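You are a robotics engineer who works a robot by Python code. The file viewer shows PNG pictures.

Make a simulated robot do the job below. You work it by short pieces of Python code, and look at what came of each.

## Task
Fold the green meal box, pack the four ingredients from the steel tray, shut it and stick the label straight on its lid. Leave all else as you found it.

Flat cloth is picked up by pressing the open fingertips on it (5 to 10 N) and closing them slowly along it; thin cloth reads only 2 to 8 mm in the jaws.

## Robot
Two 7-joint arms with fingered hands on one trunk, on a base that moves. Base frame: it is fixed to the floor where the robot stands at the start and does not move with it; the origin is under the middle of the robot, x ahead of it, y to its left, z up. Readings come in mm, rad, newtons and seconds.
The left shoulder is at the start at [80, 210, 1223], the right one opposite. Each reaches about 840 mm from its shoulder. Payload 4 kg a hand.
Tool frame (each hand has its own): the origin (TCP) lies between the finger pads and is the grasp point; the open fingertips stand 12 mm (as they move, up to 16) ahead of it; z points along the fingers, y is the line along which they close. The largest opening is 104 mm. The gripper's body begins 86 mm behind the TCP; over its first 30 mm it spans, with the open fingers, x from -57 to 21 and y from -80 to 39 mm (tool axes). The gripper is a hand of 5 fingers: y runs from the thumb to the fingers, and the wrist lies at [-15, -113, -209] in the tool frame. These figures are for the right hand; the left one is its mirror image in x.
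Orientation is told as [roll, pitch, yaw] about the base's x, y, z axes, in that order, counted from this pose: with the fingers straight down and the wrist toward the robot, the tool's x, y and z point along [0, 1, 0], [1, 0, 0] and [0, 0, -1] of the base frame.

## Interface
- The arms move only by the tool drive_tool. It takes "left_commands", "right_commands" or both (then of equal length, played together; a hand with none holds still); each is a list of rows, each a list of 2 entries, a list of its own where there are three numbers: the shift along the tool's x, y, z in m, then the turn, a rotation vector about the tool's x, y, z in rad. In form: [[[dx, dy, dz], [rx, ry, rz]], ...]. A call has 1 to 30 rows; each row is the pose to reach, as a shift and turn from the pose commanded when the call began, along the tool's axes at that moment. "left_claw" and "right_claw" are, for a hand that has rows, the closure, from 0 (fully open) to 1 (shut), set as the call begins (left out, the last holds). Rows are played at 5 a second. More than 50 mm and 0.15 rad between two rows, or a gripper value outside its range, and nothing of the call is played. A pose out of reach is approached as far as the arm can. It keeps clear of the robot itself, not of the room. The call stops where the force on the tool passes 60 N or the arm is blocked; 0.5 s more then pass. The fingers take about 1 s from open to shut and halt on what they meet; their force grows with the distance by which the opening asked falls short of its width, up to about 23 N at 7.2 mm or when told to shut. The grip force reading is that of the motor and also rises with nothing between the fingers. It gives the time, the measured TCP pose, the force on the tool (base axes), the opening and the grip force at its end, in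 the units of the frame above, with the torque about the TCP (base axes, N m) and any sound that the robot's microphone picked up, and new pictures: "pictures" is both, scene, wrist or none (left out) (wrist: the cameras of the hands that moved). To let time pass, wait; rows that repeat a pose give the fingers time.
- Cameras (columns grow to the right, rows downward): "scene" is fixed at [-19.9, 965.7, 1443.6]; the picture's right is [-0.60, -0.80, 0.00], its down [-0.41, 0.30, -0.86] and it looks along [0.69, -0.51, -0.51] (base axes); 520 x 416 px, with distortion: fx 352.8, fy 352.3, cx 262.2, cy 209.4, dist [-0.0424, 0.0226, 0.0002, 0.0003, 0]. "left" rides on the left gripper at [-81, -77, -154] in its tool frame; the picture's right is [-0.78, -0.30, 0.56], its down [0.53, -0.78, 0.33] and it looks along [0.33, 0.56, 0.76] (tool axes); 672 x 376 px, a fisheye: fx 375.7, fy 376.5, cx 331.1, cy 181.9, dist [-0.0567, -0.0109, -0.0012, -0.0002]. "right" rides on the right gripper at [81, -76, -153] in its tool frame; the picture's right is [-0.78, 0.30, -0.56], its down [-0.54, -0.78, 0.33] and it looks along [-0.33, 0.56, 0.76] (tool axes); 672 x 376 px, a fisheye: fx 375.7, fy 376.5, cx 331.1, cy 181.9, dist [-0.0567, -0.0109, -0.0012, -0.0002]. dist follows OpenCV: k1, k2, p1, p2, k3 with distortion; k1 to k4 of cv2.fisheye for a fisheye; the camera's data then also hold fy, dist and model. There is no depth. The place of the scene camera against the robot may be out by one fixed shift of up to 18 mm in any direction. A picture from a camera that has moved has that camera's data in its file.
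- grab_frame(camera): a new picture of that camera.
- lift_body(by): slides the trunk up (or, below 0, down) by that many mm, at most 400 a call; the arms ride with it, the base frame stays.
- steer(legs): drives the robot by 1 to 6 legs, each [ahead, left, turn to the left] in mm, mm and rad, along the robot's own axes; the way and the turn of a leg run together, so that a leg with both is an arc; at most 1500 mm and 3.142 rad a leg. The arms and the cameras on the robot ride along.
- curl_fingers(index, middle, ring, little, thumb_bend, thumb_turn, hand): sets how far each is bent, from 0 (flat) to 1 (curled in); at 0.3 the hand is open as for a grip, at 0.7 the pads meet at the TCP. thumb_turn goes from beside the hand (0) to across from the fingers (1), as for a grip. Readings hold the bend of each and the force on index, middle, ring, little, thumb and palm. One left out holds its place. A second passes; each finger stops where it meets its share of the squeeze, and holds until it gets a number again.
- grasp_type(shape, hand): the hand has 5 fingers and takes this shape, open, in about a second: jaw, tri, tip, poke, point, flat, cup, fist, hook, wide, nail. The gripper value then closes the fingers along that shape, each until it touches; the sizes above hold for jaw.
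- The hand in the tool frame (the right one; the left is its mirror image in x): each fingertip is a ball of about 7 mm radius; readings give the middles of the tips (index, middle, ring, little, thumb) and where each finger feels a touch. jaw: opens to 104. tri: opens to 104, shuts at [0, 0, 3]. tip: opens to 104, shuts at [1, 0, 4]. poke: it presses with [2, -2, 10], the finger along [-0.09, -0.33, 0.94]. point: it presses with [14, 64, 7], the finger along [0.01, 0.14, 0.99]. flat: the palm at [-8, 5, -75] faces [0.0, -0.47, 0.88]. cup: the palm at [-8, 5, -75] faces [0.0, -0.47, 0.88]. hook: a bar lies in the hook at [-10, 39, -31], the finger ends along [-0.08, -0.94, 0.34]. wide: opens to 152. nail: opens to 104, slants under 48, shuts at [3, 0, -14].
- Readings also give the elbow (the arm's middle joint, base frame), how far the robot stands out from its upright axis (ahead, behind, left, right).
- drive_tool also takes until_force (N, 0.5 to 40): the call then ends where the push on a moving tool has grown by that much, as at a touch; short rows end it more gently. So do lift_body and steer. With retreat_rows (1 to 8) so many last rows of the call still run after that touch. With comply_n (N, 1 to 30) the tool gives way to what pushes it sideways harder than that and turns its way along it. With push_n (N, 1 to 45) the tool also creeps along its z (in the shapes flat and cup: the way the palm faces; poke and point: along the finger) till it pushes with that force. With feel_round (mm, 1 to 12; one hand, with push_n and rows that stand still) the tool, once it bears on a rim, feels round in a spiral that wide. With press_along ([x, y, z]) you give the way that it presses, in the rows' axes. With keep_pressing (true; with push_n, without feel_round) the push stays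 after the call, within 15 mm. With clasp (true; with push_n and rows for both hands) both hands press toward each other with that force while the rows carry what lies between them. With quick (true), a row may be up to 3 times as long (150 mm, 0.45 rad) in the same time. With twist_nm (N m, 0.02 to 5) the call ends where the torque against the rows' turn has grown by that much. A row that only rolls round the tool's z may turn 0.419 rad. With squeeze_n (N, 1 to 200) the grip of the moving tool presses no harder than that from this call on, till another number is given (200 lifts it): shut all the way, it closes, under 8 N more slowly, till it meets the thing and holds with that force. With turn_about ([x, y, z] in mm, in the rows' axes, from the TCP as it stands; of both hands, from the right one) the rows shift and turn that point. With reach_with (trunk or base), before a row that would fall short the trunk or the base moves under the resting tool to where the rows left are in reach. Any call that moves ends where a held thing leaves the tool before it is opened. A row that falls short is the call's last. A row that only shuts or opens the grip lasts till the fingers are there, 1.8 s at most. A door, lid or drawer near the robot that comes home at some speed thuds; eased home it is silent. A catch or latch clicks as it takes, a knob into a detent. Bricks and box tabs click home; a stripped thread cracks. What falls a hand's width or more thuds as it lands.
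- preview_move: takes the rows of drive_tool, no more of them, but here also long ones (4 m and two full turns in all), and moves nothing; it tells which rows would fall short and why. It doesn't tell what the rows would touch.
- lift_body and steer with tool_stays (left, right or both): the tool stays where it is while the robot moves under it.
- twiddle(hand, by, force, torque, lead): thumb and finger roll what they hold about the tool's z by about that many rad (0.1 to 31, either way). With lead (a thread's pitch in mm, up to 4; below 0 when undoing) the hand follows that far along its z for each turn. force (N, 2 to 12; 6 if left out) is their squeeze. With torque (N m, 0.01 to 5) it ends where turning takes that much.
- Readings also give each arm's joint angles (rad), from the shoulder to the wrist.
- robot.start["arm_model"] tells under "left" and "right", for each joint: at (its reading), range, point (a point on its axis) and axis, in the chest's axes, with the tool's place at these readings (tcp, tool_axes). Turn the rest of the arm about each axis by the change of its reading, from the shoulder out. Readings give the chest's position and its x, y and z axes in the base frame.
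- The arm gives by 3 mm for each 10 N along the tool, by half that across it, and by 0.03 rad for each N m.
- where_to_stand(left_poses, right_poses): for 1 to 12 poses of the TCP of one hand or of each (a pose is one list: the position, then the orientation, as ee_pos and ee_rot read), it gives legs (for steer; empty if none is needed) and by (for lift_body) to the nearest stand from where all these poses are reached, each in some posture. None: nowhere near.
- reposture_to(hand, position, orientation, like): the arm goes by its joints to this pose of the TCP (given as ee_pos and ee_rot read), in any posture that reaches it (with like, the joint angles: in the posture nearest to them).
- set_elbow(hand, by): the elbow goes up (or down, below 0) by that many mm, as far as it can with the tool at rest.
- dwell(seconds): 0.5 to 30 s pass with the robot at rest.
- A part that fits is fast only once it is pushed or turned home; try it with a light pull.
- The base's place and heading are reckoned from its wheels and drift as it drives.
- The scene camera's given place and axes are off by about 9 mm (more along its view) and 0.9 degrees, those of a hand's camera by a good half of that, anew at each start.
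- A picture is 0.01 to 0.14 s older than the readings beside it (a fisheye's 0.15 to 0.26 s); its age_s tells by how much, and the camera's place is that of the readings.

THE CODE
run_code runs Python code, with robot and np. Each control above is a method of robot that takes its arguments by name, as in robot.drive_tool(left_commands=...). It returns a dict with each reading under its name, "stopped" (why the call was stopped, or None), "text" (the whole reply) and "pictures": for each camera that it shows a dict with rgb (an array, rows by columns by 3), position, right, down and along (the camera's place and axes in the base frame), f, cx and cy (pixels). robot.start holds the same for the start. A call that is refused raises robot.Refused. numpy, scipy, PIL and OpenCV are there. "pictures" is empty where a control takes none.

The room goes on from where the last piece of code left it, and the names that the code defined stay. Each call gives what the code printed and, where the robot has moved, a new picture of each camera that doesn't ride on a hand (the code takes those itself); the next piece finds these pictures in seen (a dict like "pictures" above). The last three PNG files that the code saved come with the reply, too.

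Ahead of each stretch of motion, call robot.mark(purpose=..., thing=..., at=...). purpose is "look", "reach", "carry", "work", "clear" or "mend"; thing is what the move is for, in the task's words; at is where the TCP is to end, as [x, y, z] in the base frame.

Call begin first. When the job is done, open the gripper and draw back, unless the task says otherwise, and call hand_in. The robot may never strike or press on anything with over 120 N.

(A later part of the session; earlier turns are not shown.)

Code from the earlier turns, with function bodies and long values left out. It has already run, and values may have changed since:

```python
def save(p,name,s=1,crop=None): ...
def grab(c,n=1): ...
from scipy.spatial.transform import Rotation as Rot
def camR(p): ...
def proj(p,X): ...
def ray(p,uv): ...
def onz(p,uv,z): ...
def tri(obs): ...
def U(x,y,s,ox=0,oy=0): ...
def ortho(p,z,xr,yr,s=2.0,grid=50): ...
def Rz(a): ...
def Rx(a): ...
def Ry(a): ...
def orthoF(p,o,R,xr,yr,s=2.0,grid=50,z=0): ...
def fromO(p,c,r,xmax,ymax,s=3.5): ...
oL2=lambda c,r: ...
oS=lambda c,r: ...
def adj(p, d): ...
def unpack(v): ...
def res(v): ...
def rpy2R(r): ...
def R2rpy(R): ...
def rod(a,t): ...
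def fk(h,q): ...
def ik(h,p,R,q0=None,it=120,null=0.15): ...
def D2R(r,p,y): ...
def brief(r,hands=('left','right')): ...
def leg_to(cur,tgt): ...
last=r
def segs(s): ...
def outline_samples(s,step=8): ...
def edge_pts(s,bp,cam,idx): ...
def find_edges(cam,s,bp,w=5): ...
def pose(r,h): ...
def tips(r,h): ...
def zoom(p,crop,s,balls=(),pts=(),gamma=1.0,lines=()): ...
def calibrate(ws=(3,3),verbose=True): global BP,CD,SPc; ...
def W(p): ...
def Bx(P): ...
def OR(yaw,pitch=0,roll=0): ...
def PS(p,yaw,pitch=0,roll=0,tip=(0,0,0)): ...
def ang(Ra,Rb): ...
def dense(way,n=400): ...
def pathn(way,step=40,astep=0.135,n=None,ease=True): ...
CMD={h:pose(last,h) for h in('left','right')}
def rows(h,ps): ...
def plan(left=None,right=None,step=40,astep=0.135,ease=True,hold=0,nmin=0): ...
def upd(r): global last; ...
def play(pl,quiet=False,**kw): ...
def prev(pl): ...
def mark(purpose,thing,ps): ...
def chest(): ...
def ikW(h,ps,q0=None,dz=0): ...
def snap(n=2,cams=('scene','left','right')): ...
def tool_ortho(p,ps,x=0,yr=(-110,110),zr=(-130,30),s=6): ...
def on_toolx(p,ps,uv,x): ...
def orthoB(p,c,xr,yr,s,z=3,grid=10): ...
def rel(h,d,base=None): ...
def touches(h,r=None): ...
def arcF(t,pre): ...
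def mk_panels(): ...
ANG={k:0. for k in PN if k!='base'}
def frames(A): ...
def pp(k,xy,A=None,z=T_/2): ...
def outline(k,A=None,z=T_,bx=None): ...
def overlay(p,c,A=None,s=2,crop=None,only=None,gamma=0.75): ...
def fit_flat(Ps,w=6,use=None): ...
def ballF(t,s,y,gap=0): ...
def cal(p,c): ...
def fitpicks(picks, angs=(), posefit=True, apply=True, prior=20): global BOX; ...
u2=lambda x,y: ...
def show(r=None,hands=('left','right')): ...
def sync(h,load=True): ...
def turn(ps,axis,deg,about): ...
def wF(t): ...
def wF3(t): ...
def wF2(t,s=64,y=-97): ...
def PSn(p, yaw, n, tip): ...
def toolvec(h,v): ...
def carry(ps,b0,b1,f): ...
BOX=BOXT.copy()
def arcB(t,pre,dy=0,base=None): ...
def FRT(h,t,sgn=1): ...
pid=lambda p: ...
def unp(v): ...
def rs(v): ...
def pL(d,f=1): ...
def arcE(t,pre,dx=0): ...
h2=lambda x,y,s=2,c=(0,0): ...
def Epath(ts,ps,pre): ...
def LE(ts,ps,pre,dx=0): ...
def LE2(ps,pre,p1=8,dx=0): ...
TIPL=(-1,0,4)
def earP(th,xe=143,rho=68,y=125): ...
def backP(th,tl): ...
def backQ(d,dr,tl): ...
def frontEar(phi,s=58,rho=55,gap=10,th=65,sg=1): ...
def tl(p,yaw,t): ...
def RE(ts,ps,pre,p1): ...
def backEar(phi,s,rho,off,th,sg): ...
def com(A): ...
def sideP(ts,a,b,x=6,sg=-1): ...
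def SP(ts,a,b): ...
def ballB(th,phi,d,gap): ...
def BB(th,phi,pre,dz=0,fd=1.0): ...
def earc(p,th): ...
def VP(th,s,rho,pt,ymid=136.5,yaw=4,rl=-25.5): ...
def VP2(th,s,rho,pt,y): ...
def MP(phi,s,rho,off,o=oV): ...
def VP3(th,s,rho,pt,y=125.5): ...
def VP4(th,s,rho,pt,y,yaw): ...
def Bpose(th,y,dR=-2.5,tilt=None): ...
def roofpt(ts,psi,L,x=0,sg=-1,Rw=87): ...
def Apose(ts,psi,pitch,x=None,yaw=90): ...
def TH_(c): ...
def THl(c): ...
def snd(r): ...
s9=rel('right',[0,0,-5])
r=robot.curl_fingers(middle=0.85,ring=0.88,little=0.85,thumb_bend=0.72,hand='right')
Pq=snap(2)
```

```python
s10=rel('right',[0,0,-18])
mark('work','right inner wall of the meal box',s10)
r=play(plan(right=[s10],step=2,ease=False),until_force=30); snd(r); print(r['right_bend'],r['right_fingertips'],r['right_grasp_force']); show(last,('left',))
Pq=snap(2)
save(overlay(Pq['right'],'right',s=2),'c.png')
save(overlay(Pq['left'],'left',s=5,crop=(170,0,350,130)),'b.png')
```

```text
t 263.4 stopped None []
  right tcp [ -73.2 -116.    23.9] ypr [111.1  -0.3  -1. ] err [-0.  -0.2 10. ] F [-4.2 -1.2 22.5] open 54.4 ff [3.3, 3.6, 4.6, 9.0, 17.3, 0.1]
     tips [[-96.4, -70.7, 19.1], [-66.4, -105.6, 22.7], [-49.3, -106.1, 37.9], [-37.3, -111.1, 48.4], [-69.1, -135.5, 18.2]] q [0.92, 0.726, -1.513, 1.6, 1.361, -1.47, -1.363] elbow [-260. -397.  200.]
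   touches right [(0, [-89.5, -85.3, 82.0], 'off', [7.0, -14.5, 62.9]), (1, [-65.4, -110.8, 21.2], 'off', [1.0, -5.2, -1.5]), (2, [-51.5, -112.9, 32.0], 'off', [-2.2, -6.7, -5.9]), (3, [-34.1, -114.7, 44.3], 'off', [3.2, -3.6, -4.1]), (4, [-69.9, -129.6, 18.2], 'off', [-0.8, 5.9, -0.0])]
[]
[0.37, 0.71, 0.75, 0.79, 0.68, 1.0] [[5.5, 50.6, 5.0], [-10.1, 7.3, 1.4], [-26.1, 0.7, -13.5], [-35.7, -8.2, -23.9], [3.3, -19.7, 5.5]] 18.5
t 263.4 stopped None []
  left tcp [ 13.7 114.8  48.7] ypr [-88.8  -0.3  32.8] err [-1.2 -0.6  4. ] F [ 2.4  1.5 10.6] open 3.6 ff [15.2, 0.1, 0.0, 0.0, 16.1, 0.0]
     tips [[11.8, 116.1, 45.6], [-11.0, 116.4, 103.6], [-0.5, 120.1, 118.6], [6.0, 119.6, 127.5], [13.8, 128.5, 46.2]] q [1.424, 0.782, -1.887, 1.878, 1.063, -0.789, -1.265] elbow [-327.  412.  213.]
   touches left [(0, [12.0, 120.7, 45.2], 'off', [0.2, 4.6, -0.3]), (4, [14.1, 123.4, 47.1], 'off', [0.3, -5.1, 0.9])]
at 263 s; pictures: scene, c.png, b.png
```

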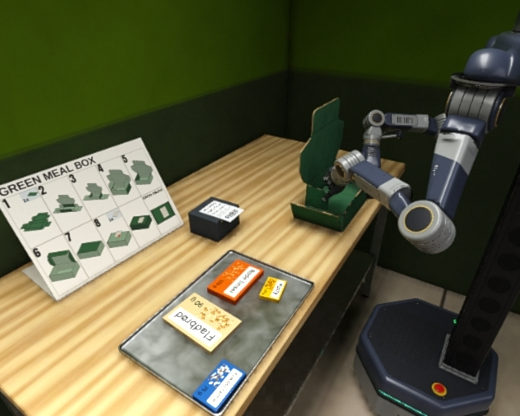

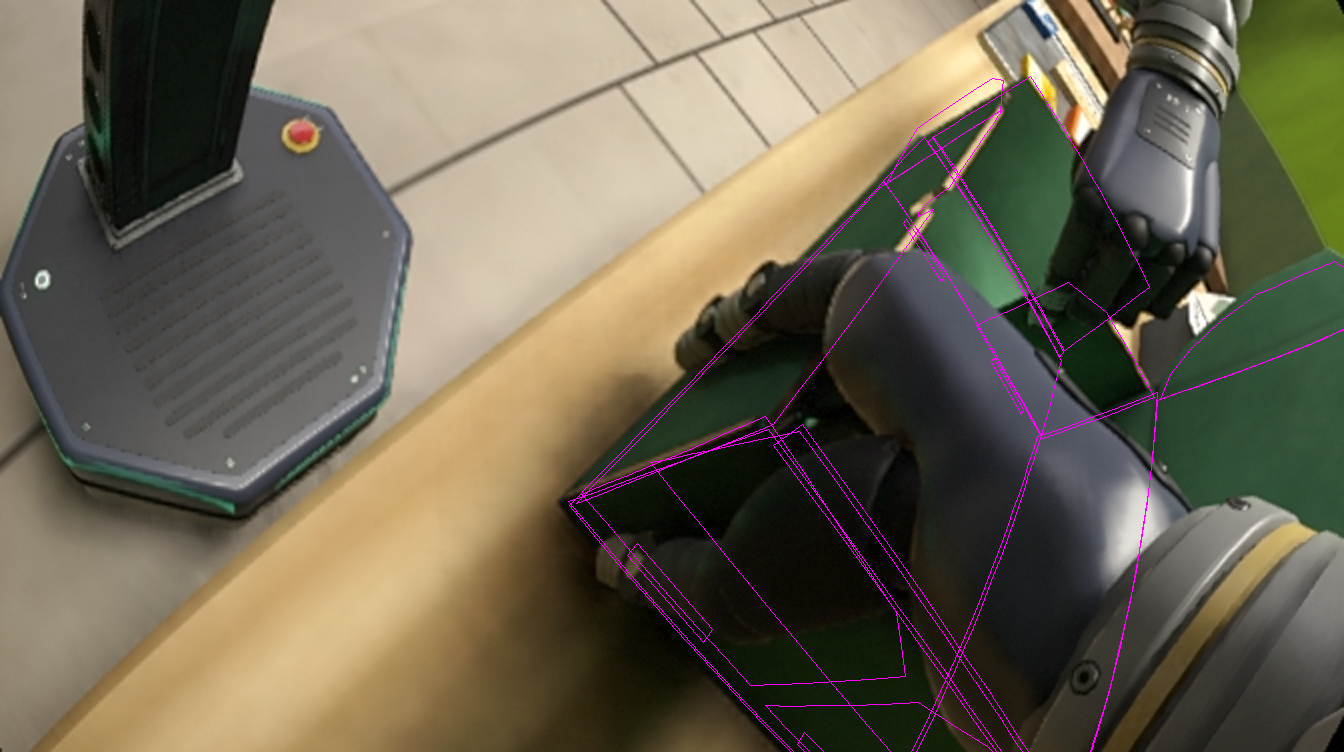

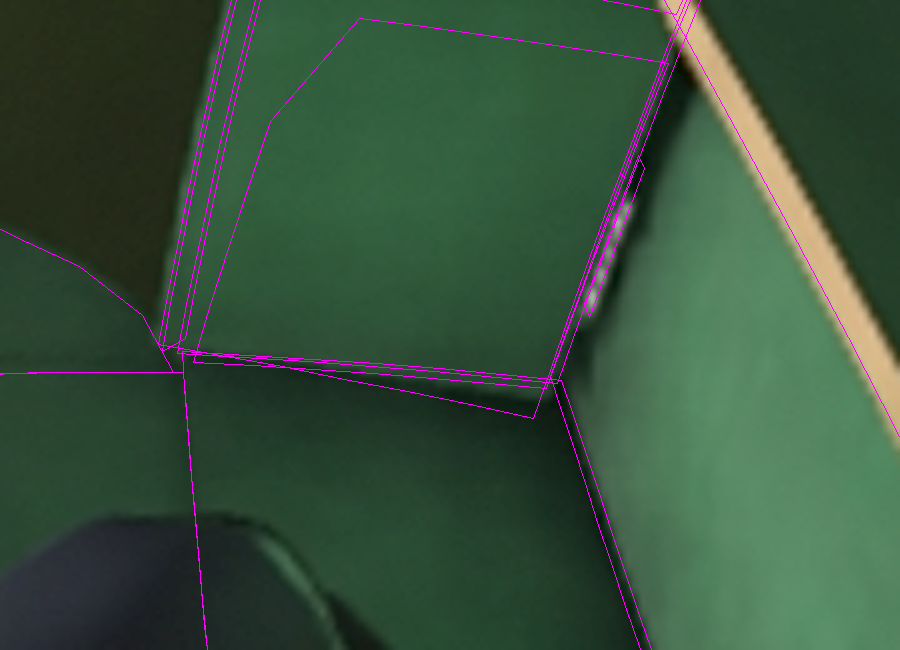

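```python
r=robot.curl_fingers(middle=0.9,ring=0.9,little=0.85,thumb_bend=0.9,hand='right'); upd(r); show(last,('right',)); print(r['right_bend'],r['right_fingertips'],r['right_grasp_force']); snd(r)
s11=rel('right',[1.5,-7,0])
r=play(plan(right=[s11],step=1.5,ease=False)); snd(r); print(r['right_bend'],r['right_fingertips'],r['right_grasp_force']); show(last,('left',))
Pq=snap(2)
ANG.update(topR=70,inR=106)
save(overlay(Pq['right'],'right',s=2),'c.png')
save(zoom(cal(Pq['left'],'left'),(170,0,350,130),5,gamma=0.7),'b.png')
```

```text
t 264.5 stopped None []
  right tcp [ -73.2 -115.3   20.7] ypr [111.4  -0.6  -0.8] err [-0.1  0.6  6.8] F [-2.3 -1.8 18.9] open 54.0 ff [7.3, 6.4, 12.1, 3.2, 23.8, 0.1]
     tips [[-98.0, -69.8, 17.6], [-64.1, -107.6, 21.5], [-48.4, -106.8, 35.8], [-38.0, -111.6, 47.5], [-69.9, -133.4, 15.0]] q [0.913, 0.728, -1.511, 1.59, 1.363, -1.47, -1.37] elbow [-260. -397.  197.]
     mean F [-2.54 -1.79 20.4 ]
   touches right [(0, [-89.8, -86.4, 82.0], 'off', [8.2, -16.6, 64.3]), (1, [-64.3, -112.9, 19.0], 'off', [-0.1, -5.3, -2.5]), (2, [-52.0, -112.9, 30.8], 'off', [-3.6, -6.1, -4.9]), (3, [-35.9, -113.6, 45.3], 'off', [2.1, -2.0, -2.2]), (4, [-71.6, -129.3, 15.6], 'off', [-1.6, 4.2, 0.6])]
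[0.37, 0.72, 0.76, 0.8, 0.69, 0.99] [[6.6, 51.3, 3.5], [-11.3, 3.8, -0.6], [-26.4, -1.0, -14.7], [-34.5, -9.1, -26.4], [3.6, -18.2, 5.5]] 26.3
[]
t 266.0 stopped None []
  right tcp [ -71.9 -117.9   20.9] ypr [111.6  -0.3  -0.9] err [-0.2  4.9  7. ] F [-3.4  8.7 14.5] open 52.0 ff [7.1, 6.2, 12.0, 6.0, 19.0, 0.0]
     tips [[-96.8, -72.6, 17.6], [-62.8, -110.2, 21.7], [-47.1, -109.3, 36.0], [-36.0, -112.7, 47.7], [-69.5, -133.8, 16.6]] q [0.925, 0.728, -1.513, 1.59, 1.365, -1.477, -1.382] elbow [-264. -396.  200.]
   touches right [(0, [-88.5, -89.1, 83.3], 'off', [8.4, -16.5, 65.7]), (1, [-64.2, -115.3, 19.3], 'off', [-1.4, -5.1, -2.4]), (2, [-50.2, -115.8, 30.4], 'off', [-3.1, -6.6, -5.6]), (3, [-33.9, -116.8, 43.9], 'off', [2.0, -4.1, -3.8]), (4, [-68.9, -129.5, 16.8], 'off', [0.6, 4.3, 0.3])]
[]
[0.37, 0.72, 0.76, 0.79, 0.69, 1.0] [[6.6, 51.3, 3.5], [-11.3, 3.8, -0.6], [-26.4, -1.0, -14.7], [-35.7, -8.2, -26.3], [3.7, -15.7, 4.2]] 25.2
t 266.0 stopped None []
  left tcp [ 13.4 115.   48.9] ypr [-88.8  -0.5  32.8] err [-1.5 -0.4  4.2] F [ 2.9  0.6 10.5] open 3.6 ff [15.3, 0.0, 0.0, 0.0, 16.1, 0.0]
     tips [[11.5, 116.3, 45.8], [-11.3, 116.7, 103.8], [-0.9, 120.5, 118.7], [5.6, 120.0, 127.7], [13.5, 128.7, 46.4]] q [1.424, 0.782, -1.887, 1.88, 1.063, -0.791, -1.264] elbow [-327.  412.  213.]
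   touches left [(0, [12.2, 120.7, 45.7], 'off', [0.8, 4.4, -0.1]), (4, [13.4, 124.0, 46.6], 'off', [-0.1, -4.7, 0.2])]
at 266 s; pictures: scene, c.png, b.png
```

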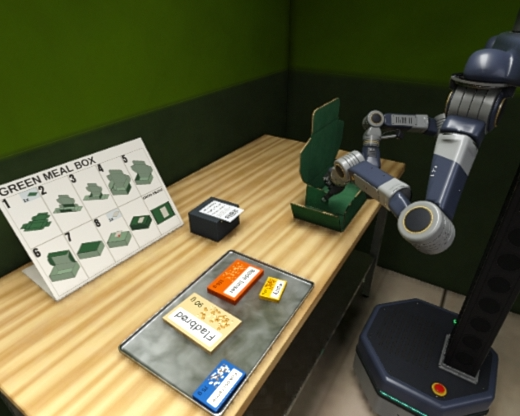

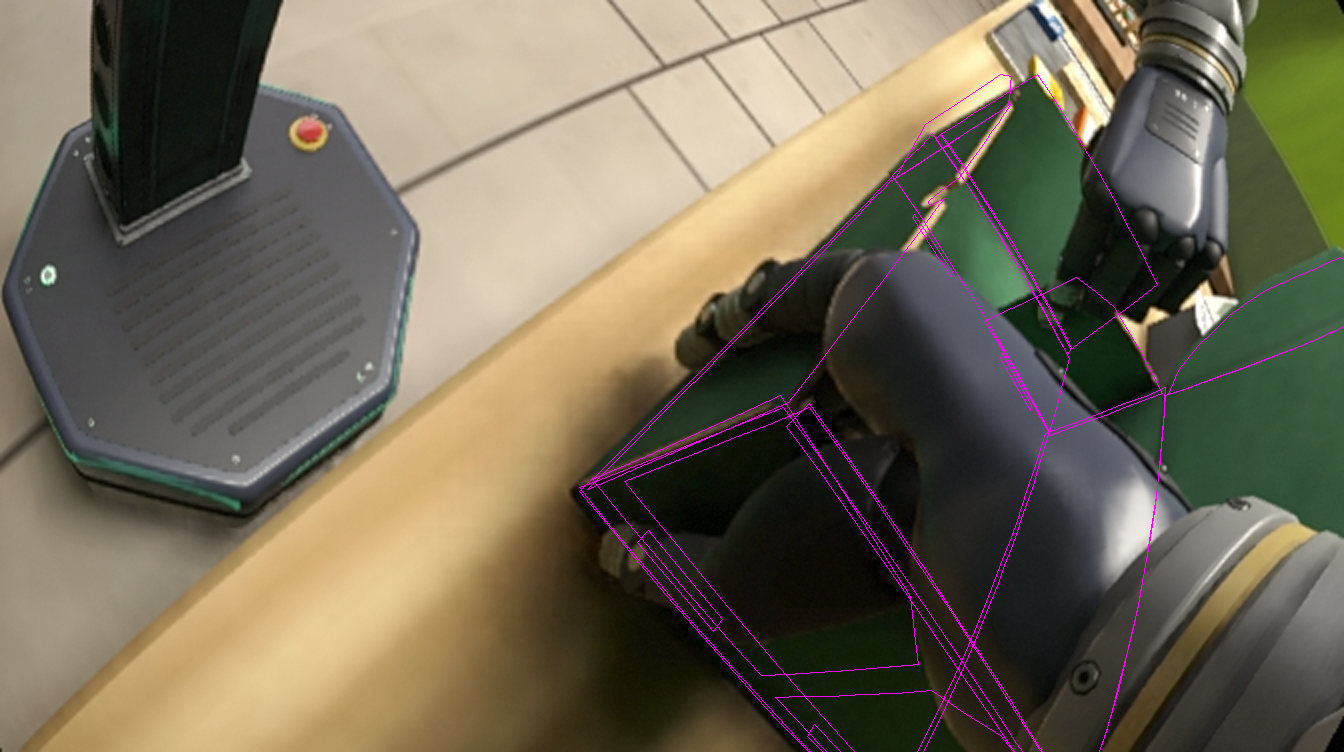

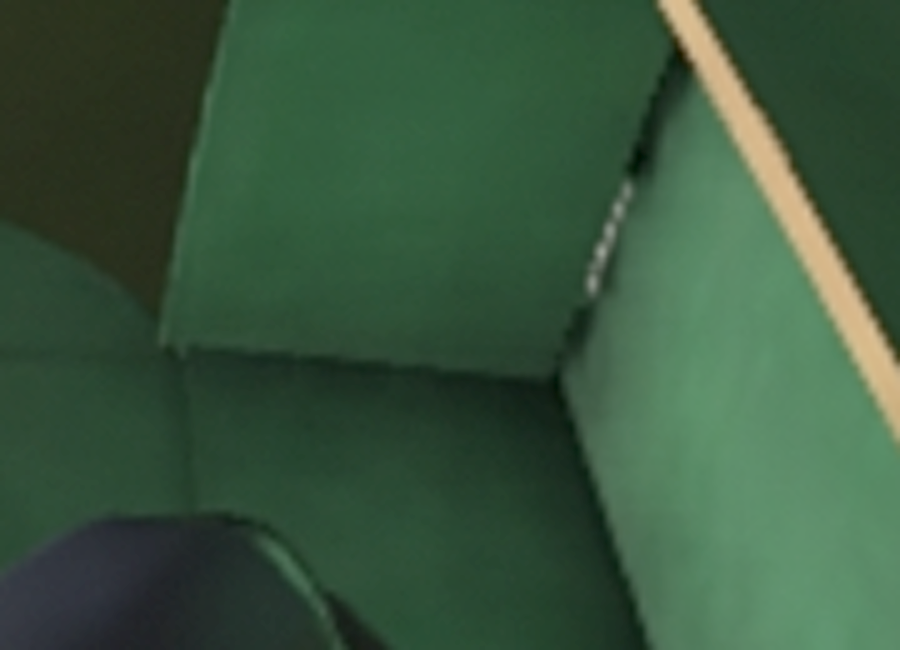

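```python
s12=rel('right',[0,1,-13])
r=play(plan(right=[s12],step=1.5,ease=False),until_force=32); snd(r); print(r['right_bend'],r['right_fingertips'],r['right_grasp_force']); show(last,('left',))
Pq=snap(2)
save(overlay(Pq['right'],'right',s=2),'c.png')
save(zoom(cal(Pq['left'],'left'),(170,0,350,130),5,gamma=0.7),'b.png')
```

```text
t 268.1 stopped None []
  right tcp [ -72.4 -118.2   13.9] ypr [111.6  -0.3  -1.4] err [-1.2  0.2  9.4] F [-7.1  1.6 31.4] open 50.8 ff [8.9, 7.2, 11.9, 3.9, 21.3, 0.1]
     tips [[-96.6, -72.7, 11.1], [-62.7, -112.5, 17.5], [-47.8, -111.5, 32.9], [-37.5, -114.2, 43.3], [-71.7, -134.0, 8.7]] q [0.934, 0.714, -1.522, 1.576, 1.353, -1.463, -1.407] elbow [-263. -396.  198.]
   touches right [(0, [-88.1, -91.8, 82.3], 'off', [8.5, -19.1, 71.2]), (1, [-63.4, -118.2, 14.4], 'off', [-0.7, -5.7, -3.1]), (2, [-50.5, -118.3, 27.4], 'off', [-2.6, -6.8, -5.5]), (3, [-34.6, -118.6, 40.3], 'off', [2.9, -4.4, -3.0]), (4, [-71.6, -129.2, 9.7], 'off', [0.1, 4.9, 1.0])]
[]
[0.37, 0.73, 0.77, 0.8, 0.69, 0.99] [[5.8, 51.2, 3.0], [-11.2, 1.8, -3.3], [-25.8, -2.7, -18.4], [-34.6, -8.9, -28.6], [5.3, -15.0, 5.0]] 26.7
t 268.1 stopped None []
  left tcp [ 13.1 114.8  48.9] ypr [-88.8  -0.5  32.9] err [-1.8 -0.6  4.2] F [ 3.2  0.5 10.3] open 3.6 ff [15.0, 0.0, 0.0, 0.0, 15.9, 0.0]
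     tips [[11.2, 116.1, 45.8], [-11.7, 116.5, 103.7], [-1.3, 120.2, 118.7], [5.2, 119.8, 127.7], [13.2, 129.1, 47.0]] q [1.422, 0.782, -1.887, 1.876, 1.063, -0.789, -1.265] elbow [-327.  412.  213.]
   touches left [(0, [12.2, 121.1, 46.1], 'off', [1.0, 5.0, 0.3]), (4, [14.3, 123.6, 47.0], 'off', [1.1, -5.5, -0.0])]
at 268 s; pictures: scene, c.png, b.png
```

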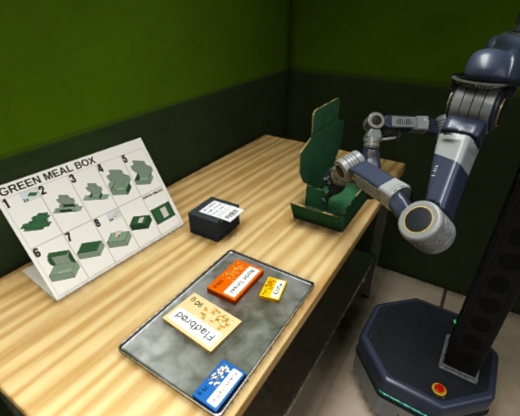

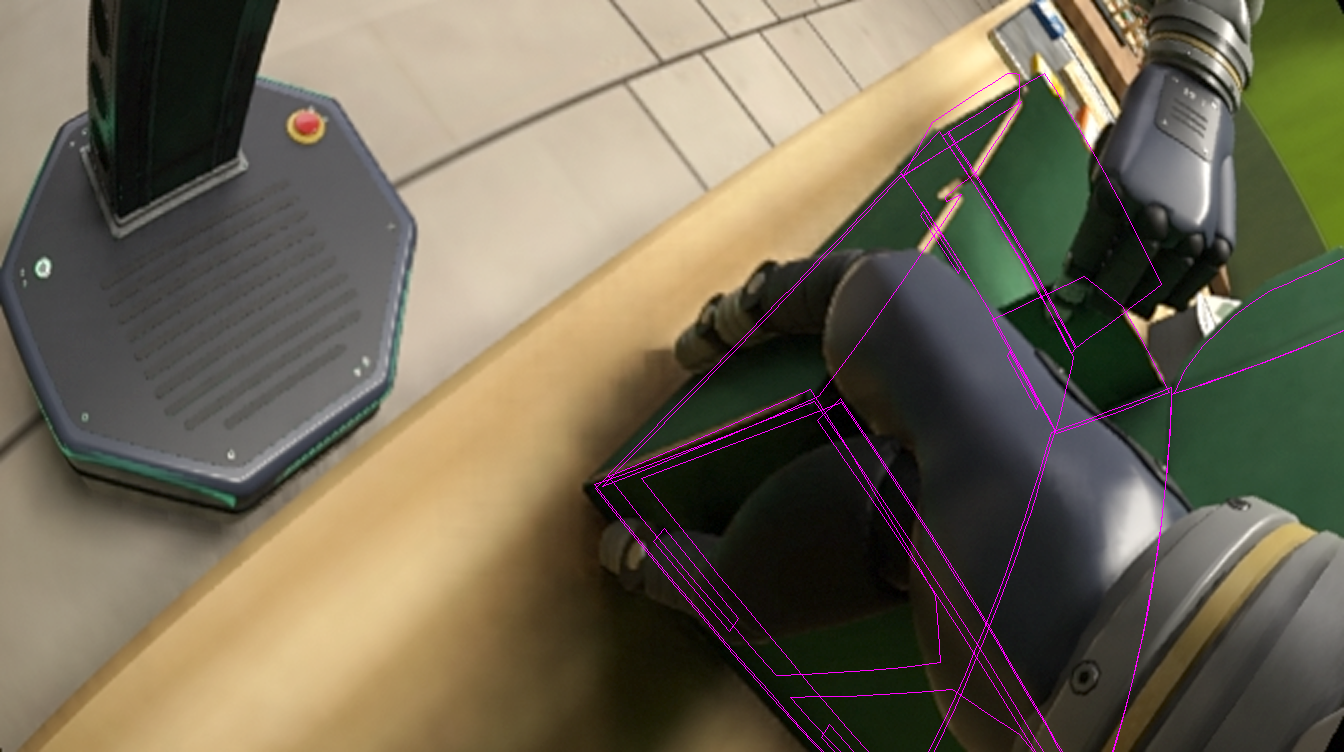

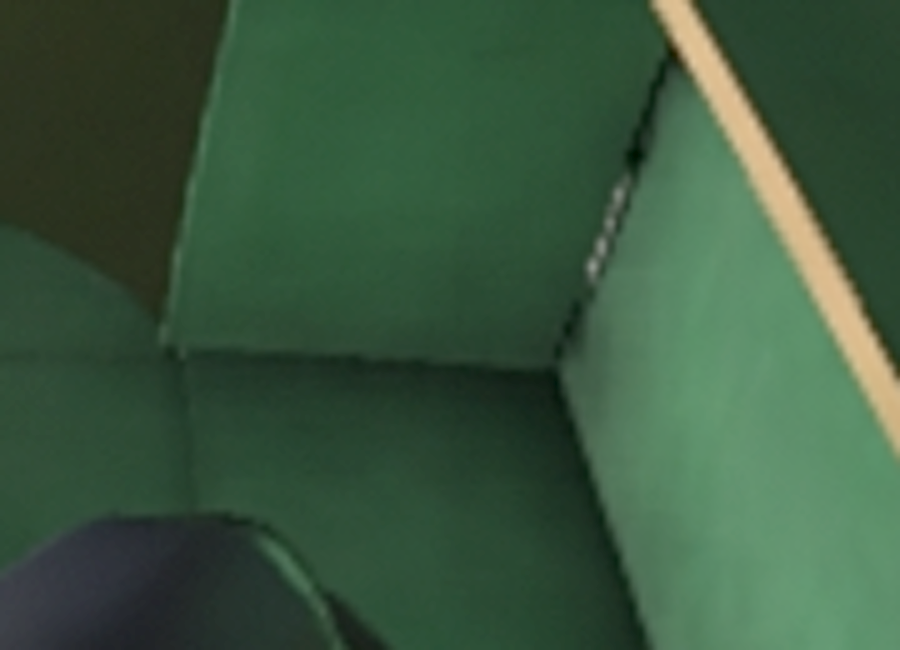

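```python
mark('clear','left back ear of the meal box',CMD['left'])
r=play(plan(left=[rel('left',[0,0,3.5])],step=5,ease=False),quiet=True)
r=robot.drive_tool(left_commands=[[[0,0,0],[0,0,0]]],left_claw=0.7); upd(r); show(); snd(r); print(r['left_fingertips'])
Pq=snap(2)
ANG.update(topR=70,inR=109,sideR=90,ebL=78)
save(overlay(Pq['right'],'right',s=2),'c.png')
save(overlay(Pq['left'],'left',s=2),'b.png')
```

```text
t 270.9 stopped None []
  left tcp [ 14.2 116.3  49.7] ypr [-88.8  -0.3  32.8] err [-0.7  0.9  1.5] F [0.5 0.8 0. ] open 32.3 ff [0.0, 0.0, 0.0, 0.0, 0.0, 0.0]
     tips [[17.2, 93.8, 46.2], [-4.7, 119.9, 95.0], [4.8, 123.1, 110.4], [11.5, 125.0, 122.8], [15.9, 140.0, 46.8]] q [1.422, 0.787, -1.883, 1.88, 1.07, -0.794, -1.265] elbow [-327.  413.  214.]
     mean F [0.53 0.41 0.15]
  right tcp [ -68.7 -121.8   12. ] ypr [110.6  -0.2  -0.7] err [ 2.5 -3.4  7.5] F [-1.9 -2.  26.7] open 46.5 ff [5.6, 9.7, 7.7, 0.0, 27.5, 1.0]
     tips [[-92.1, -77.2, 7.1], [-59.0, -116.4, 14.0], [-42.6, -116.9, 30.1], [-33.1, -118.7, 42.6], [-68.8, -135.4, 8.6]] q [0.932, 0.714, -1.518, 1.566, 1.351, -1.463, -1.396] elbow [-263. -395.  196.]
     mean F [-4.28 -0.48 27.26]
   touches right [(0, [-83.9, -97.7, 84.0], 'off', [8.1, -20.6, 76.9]), (1, [-61.3, -120.8, 9.2], 'off', [-2.2, -4.5, -4.9]), (2, [-45.6, -123.7, 24.4], 'off', [-3.0, -6.8, -5.7]), (4, [-70.3, -133.9, 6.0], 'off', [-1.5, 1.5, -2.6])]
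[]
[[0.2, 22.5, 4.4], [8.7, -3.7, -48.3], [25.1, -6.6, -56.1], [37.5, -8.3, -62.9], [0.4, -23.7, 3.5]]
at 271 s; pictures: scene, c.png, b.png
```

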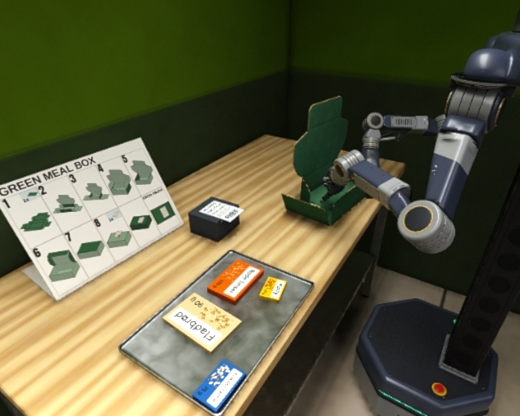

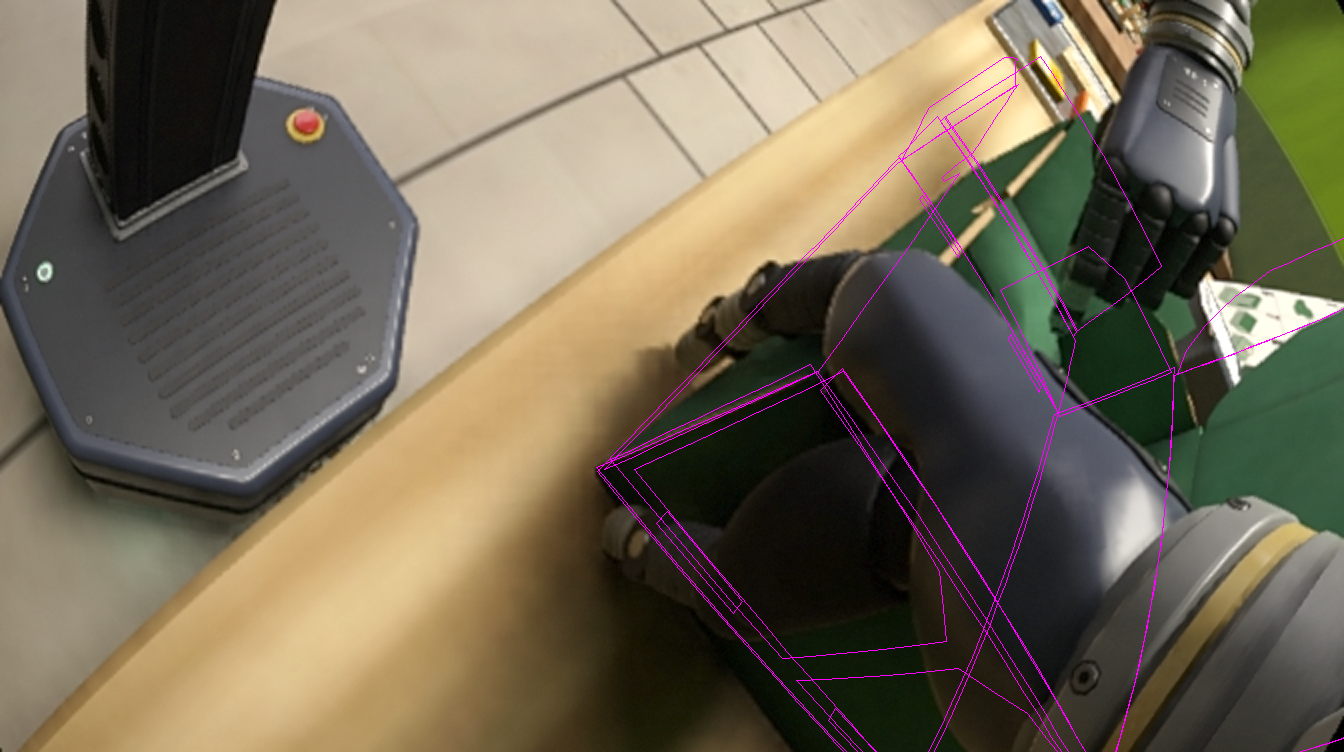

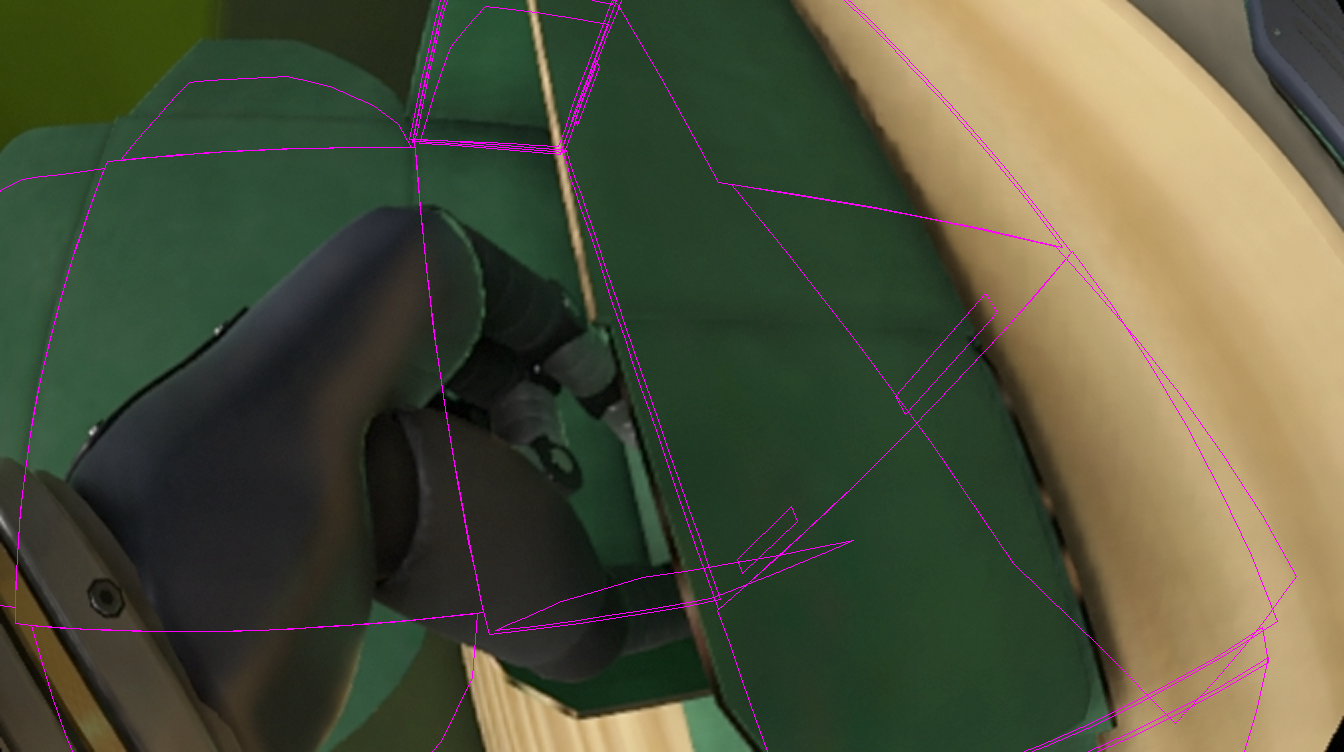

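```python
save(zoom(cal(Pq['scene'],'scene'),(230,80,450,270),4,gamma=0.7),'a.png')
pk=[('right',Pq['right'],'base',(-87.5,-128),0,h2(597,471)),('left',Pq['left'],'front',(-169.4,125),1.5,h2(596,321)),('left',Pq['left'],'back',(170,-125),3,h2(408,120)),('right',Pq['right'],'back',(170,125),1.5,h2(1197,426))]
fitpicks(pk,angs=('front','back'),posefit=True,apply=True)
show()
save(overlay(Pq['right'],'right',s=2),'c.png')
save(overlay(Pq['left'],'left',s=2),'b.png')
save(overlay(Pq['scene'],'scene',s=4,crop=(230,80,450,270)),'a.png')
```

```text
shift [ 12.73 -10.55] turn -5.72 {'front': 93.9, 'back': 89.8} res [ 4.8 18.9  2.4  4.2]
t 270.9 stopped None []
  left tcp [-11.2 126.4  49.7] ypr [-83.1  -0.3  32.8] err [-0.8  0.8  1.5] F [0.4 0.8 0. ] open 32.3 ff [0.0, 0.0, 0.0, 0.0, 0.0, 0.0]
     tips [[-6.0, 104.3, 46.2], [-30.4, 128.1, 95.0], [-21.2, 132.2, 110.4], [-14.7, 134.7, 122.8], [-11.8, 150.1, 46.8]] q [1.422, 0.787, -1.883, 1.88, 1.07, -0.794, -1.265] elbow [-380.  388.  214.]
     mean F [0.49 0.46 0.15]
  right tcp [ -69.9 -118.8   12. ] ypr [116.3  -0.2  -0.7] err [ 2.9 -3.1  7.5] F [-1.7 -2.1 26.7] open 46.5 ff [5.6, 9.7, 7.7, 0.0, 27.5, 1.0]
     tips [[-97.6, -76.7, 7.1], [-60.9, -112.4, 14.0], [-44.4, -111.4, 30.1], [-34.8, -112.1, 42.6], [-68.7, -132.4, 8.6]] q [0.932, 0.714, -1.518, 1.566, 1.351, -1.463, -1.396] elbow [-236. -410.  196.]
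     mean F [-4.21 -0.91 27.26]
   touches right [(0, [-87.5, -96.4, 84.0], 'off', [10.2, -19.7, 76.9]), (1, [-62.6, -117.1, 9.2], 'off', [-1.8, -4.6, -4.9]), (2, [-46.8, -118.4, 24.4], 'off', [-2.3, -7.1, -5.7]), (4, [-70.3, -131.0, 6.0], 'off', [-1.6, 1.3, -2.6])]
at 271 s; pictures: c.png, b.png, a.png
```

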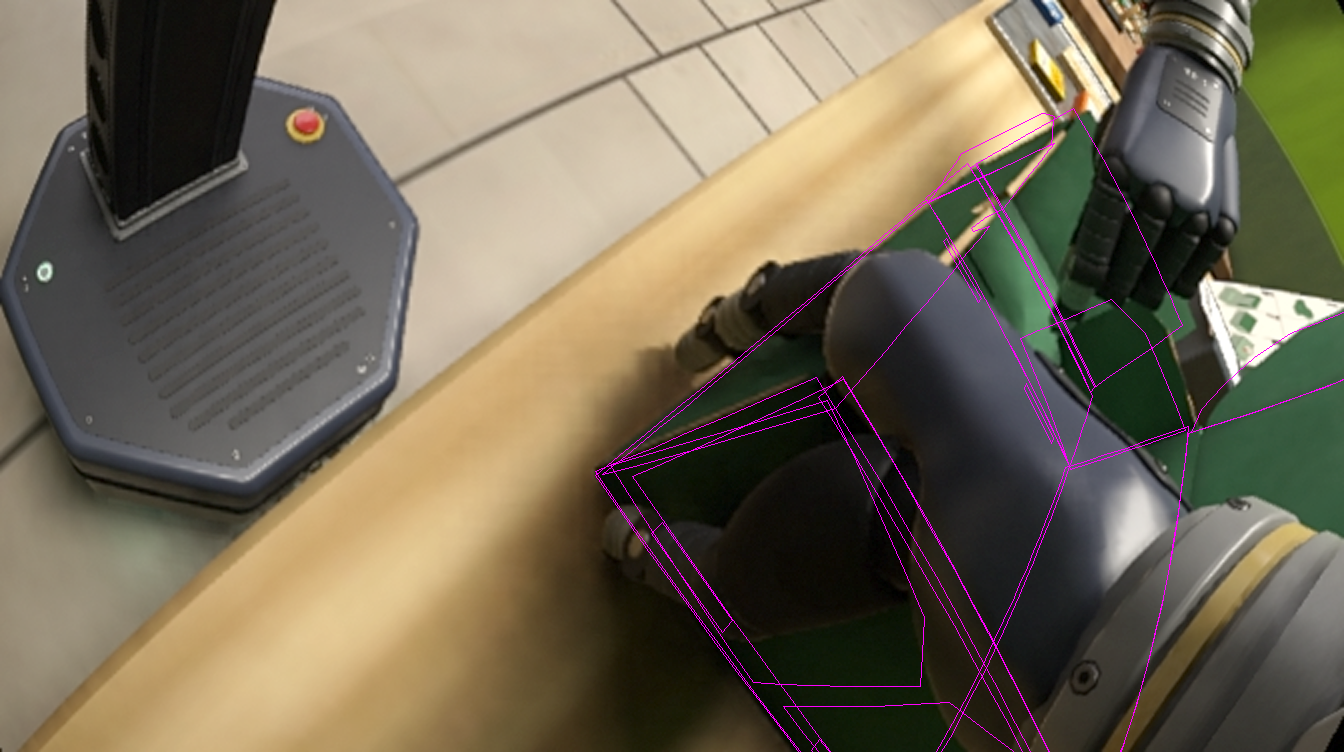

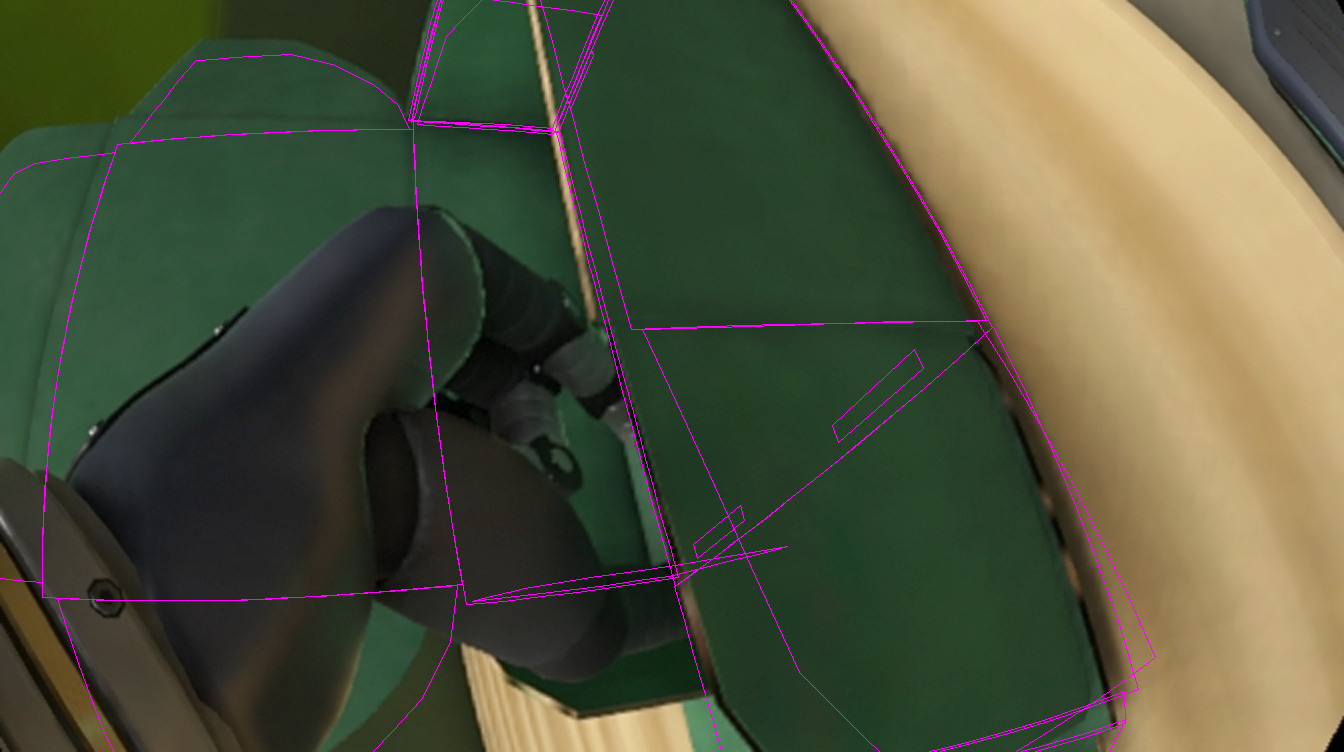

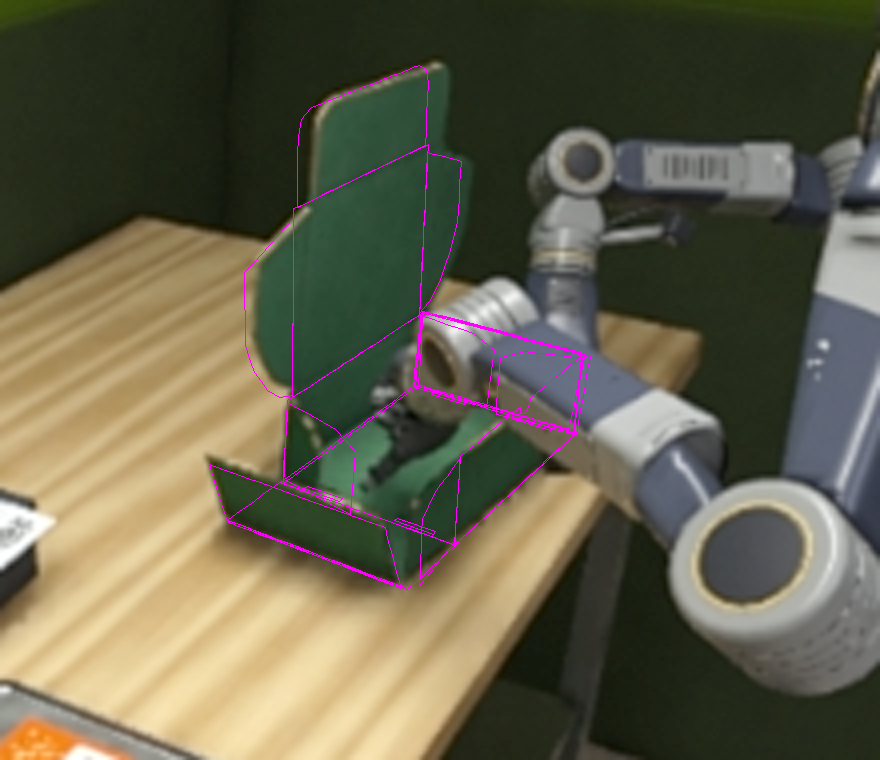

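```python
from scipy.optimize import least_squares
def fit6(pk,angs=(),apply=False,free=(1,1,1,1,1,0),prior=20):
    global BOX
    B0=BOX.copy(); free=np.array(free,bool)
    def world(p,v):
        R=Rot.from_rotvec([np.radians(v[3]),0,0]).as_matrix(); R2=Rot.from_rotvec([0,np.radians(v[4]),0]).as_matrix()
        c=np.array([-87,-129,0.]); q=R2@R@(p-c)+c+np.array([0,0,v[5]])
        q=Rz(np.radians(v[2]))@q+np.array([v[0],v[1],0]); return W(q)
    def f(x):
        v=np.zeros(6); v[free]=x[:free.sum()]; A=dict(ANG); A.update({k:x[free.sum()+i] for i,k in enumerate(angs)})
        res=[]
        for c,p,k,xy,z,uv in pk:
            res+=list(np.ravel(proj(cal(p,c),world(pp(k,xy,A,z),v)))[:2]-uv)
        res+=[(A[k]-ANG[k])/prior for k in angs]
        return np.array(res)
    s=least_squares(f,np.r_[np.zeros(free.sum()),[ANG[k] for k in angs]])
    v=np.zeros(6); v[free]=s.x[:free.sum()]
    print('dx,dy,yaw,roll,pitch,dz',v.round(2),{k:round(float(s.x[free.sum()+i]),1) for i,k in enumerate(angs)},'res',np.linalg.norm(s.fun[:2*len(pk)].reshape(-1,2),axis=1).round(1))
    if apply:
        o=W([v[0],v[1],0]); BOX[0]=o[0]; BOX[1]=o[1]; BOX[3]+=np.radians(v[2]); ANG.update({k:float(s.x[free.sum()+i]) for i,k in enumerate(angs)})
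    return v
ANG['front']=90; ANG['back']=90
cs=(230,80)
pk+= [('left',Pq['left'],'front',(-87.5,125),0,h2(972,335)),('left',Pq['left'],'lid',(340,-117.5),3,h2(113,121)),('right',Pq['right'],'front',(-169.4,-125),0,h2(815,371)),
      ('scene',Pq['scene'],'inL',(81,298),1.5,h2(206,457,4,cs))]
v=fit6(pk,angs=('front','back','lid','inL'))
```

```text
dx,dy,yaw,roll,pitch,dz [ 2.04  2.58 -0.61  1.55 -0.44  0.  ] {'front': 90.5, 'back': 90.5, 'lid': -0.2, 'inL': 37.5} res [0.7 0.9 1.6 2.5 1.1 1.  1.6 1.1]
at 271 s; pictures: none, as the robot has not moved
```

```python
v=fit6(pk,angs=('front','back','lid','inL'),apply=True); ANG['ebL']=55
def tlp(p,yaw,pitch,t,tip): return turn(PS(p,yaw,pitch,0,tip),(0,1,0),-t,p)
a=tl([0,0,50],-90,20); b=tlp([0,0,50],-90,0,20,TIPL); print(np.abs(a[1]-b[1]).max())
IL=(0.2,22.5,4.4)
sync('left',False); print(Bx(CMD['left'][0]+CMD['left'][1]@np.array(IL)))
wp=[tlp((-18,100,100),-82,0,30,IL),tlp((0,20,128),-77,-6,20,IL),tlp((30,-90,126),-72,-14,10,IL),tlp((36,-123,110),-70,-15,8,IL)]
pl=plan(left=wp,step=32,astep=0.12); prev(pl)
ps=wp[-1]
for t in [(58,30,-85),(58,41,-60),(58,-55,-129),(-24,41,-60),(-24,-68,-129),(15,-113,-209),(-81,-77,-154),(0.4,-23.7,3.5),(37.5,-8,-63)]: print(t,Bx(ps[0]+ps[1]@np.array(t)).round(0))
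pr=pose(last,'right')
for t in [(-58,30,-85),(-57,39,-116),(-57,-80,-116),(21,39,-100),(-15,-113,-209)]: print('R',t,Bx(pr[0]+pr[1]@np.array(t)).round(0))
```

```text
dx,dy,yaw,roll,pitch,dz [ 2.04  2.58 -0.61  1.55 -0.44  0.  ] {'front': 90.5, 'back': 90.5, 'lid': -0.2, 'inL': 37.5} res [0.7 0.9 1.6 2.5 1.1 1.  1.6 1.1]
0.0
[ -9.1  101.64  46.24]
11 rows: every row is in reach
(58, 30, -85) [ 72. -88. 204.]
(58, 41, -60) [  81. -104.  184.]
(58, -55, -129) [ 38.  -0. 220.]
(-24, 41, -60) [   5. -132.  173.]
(-24, -68, -129) [-42. -17. 205.]
(15, -113, -209) [-37.  57. 272.]
(-81, -77, -154) [-104.  -22.  219.]
(0.4, -23.7, 3.5) [ 23. -81.  97.]
(37.5, -8, -63) [ 47. -66. 169.]
R (-58, 30, -85) [-33. -70.  98.]
R (-57, 39, -116) [-39. -63. 129.]
R (-57, -80, -116) [  15. -169.  128.]
R (21, 39, -100) [-108.  -98.  112.]
R (-15, -113, -209) [  -8. -218.  221.]
at 271 s; pictures: scene
```

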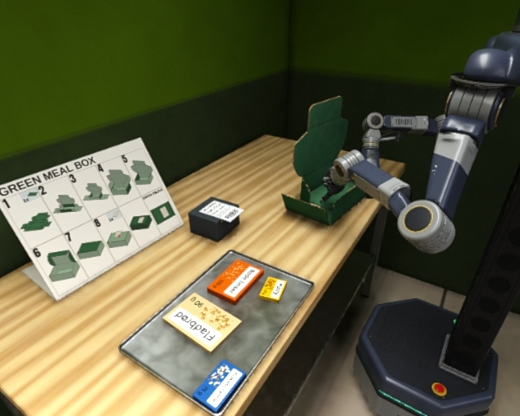

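```python
wp=[tlp((-18,100,100),-82,0,30,IL),tlp((0,20,128),-77,-6,20,IL),tlp((27,-90,124),-72,-14,10,IL),tlp((32,-123,108),-70,-15,8,IL)]
pl=plan(left=wp,step=32,astep=0.12)
mark('reach','top of the right side wall of the meal box',wp[-1])
r=play(pl); show(last,('right',)); snd(r)
Pq=snap(2)
save(overlay(Pq['left'],'left',s=2),'b.png')
save(zoom(cal(Pq['left'],'left'),(200,60,520,376),3,gamma=0.6),'a.png')
save(overlay(Pq['right'],'right',s=2),'c.png')
```

```text
t 274.2 stopped None []
  left tcp [  22.6 -100.3  100.6] ypr [-72.4 -17.5   7.4] err [-1.7  1.3 -4.7] F [ 0.6  0.4 -0.9] open 32.6 ff [0.0, 0.1, 0.0, 0.1, 0.0, 0.1]
     tips [[30.2, -121.8, 103.2], [19.3, -82.6, 145.2], [31.4, -71.7, 153.9], [41.1, -65.7, 161.7], [16.9, -79.5, 90.2]] q [0.504, 0.778, -1.388, 1.602, 1.065, -0.803, -0.508] elbow [-216.  295.  208.]
t 274.2 stopped None []
  right tcp [ -70.3 -122.4   11.9] ypr [116.8  -0.3  -0.6] err [ 3.3 -3.3  7.4] F [-2.2 -1.9 27.3] open 46.7 ff [5.7, 11.1, 7.5, 0.1, 27.3, 1.2]
     tips [[-98.4, -80.5, 7.1], [-61.3, -115.9, 13.9], [-44.8, -114.7, 29.9], [-35.2, -115.4, 42.4], [-70.8, -135.7, 9.0]] q [0.932, 0.714, -1.517, 1.566, 1.351, -1.464, -1.395] elbow [-235. -418.  196.]
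   touches right [(0, [-88.6, -100.7, 85.1], 'off', [9.8, -20.2, 78.0]), (1, [-61.9, -120.7, 9.5], 'off', [-0.7, -4.8, -4.4]), (2, [-46.9, -121.9, 26.0], 'off', [-2.1, -7.2, -4.0]), (4, [-69.8, -133.9, 4.7], 'off', [1.0, 1.8, -4.3])]
[]
at 274 s; pictures: scene, b.png, a.png, c.png
```

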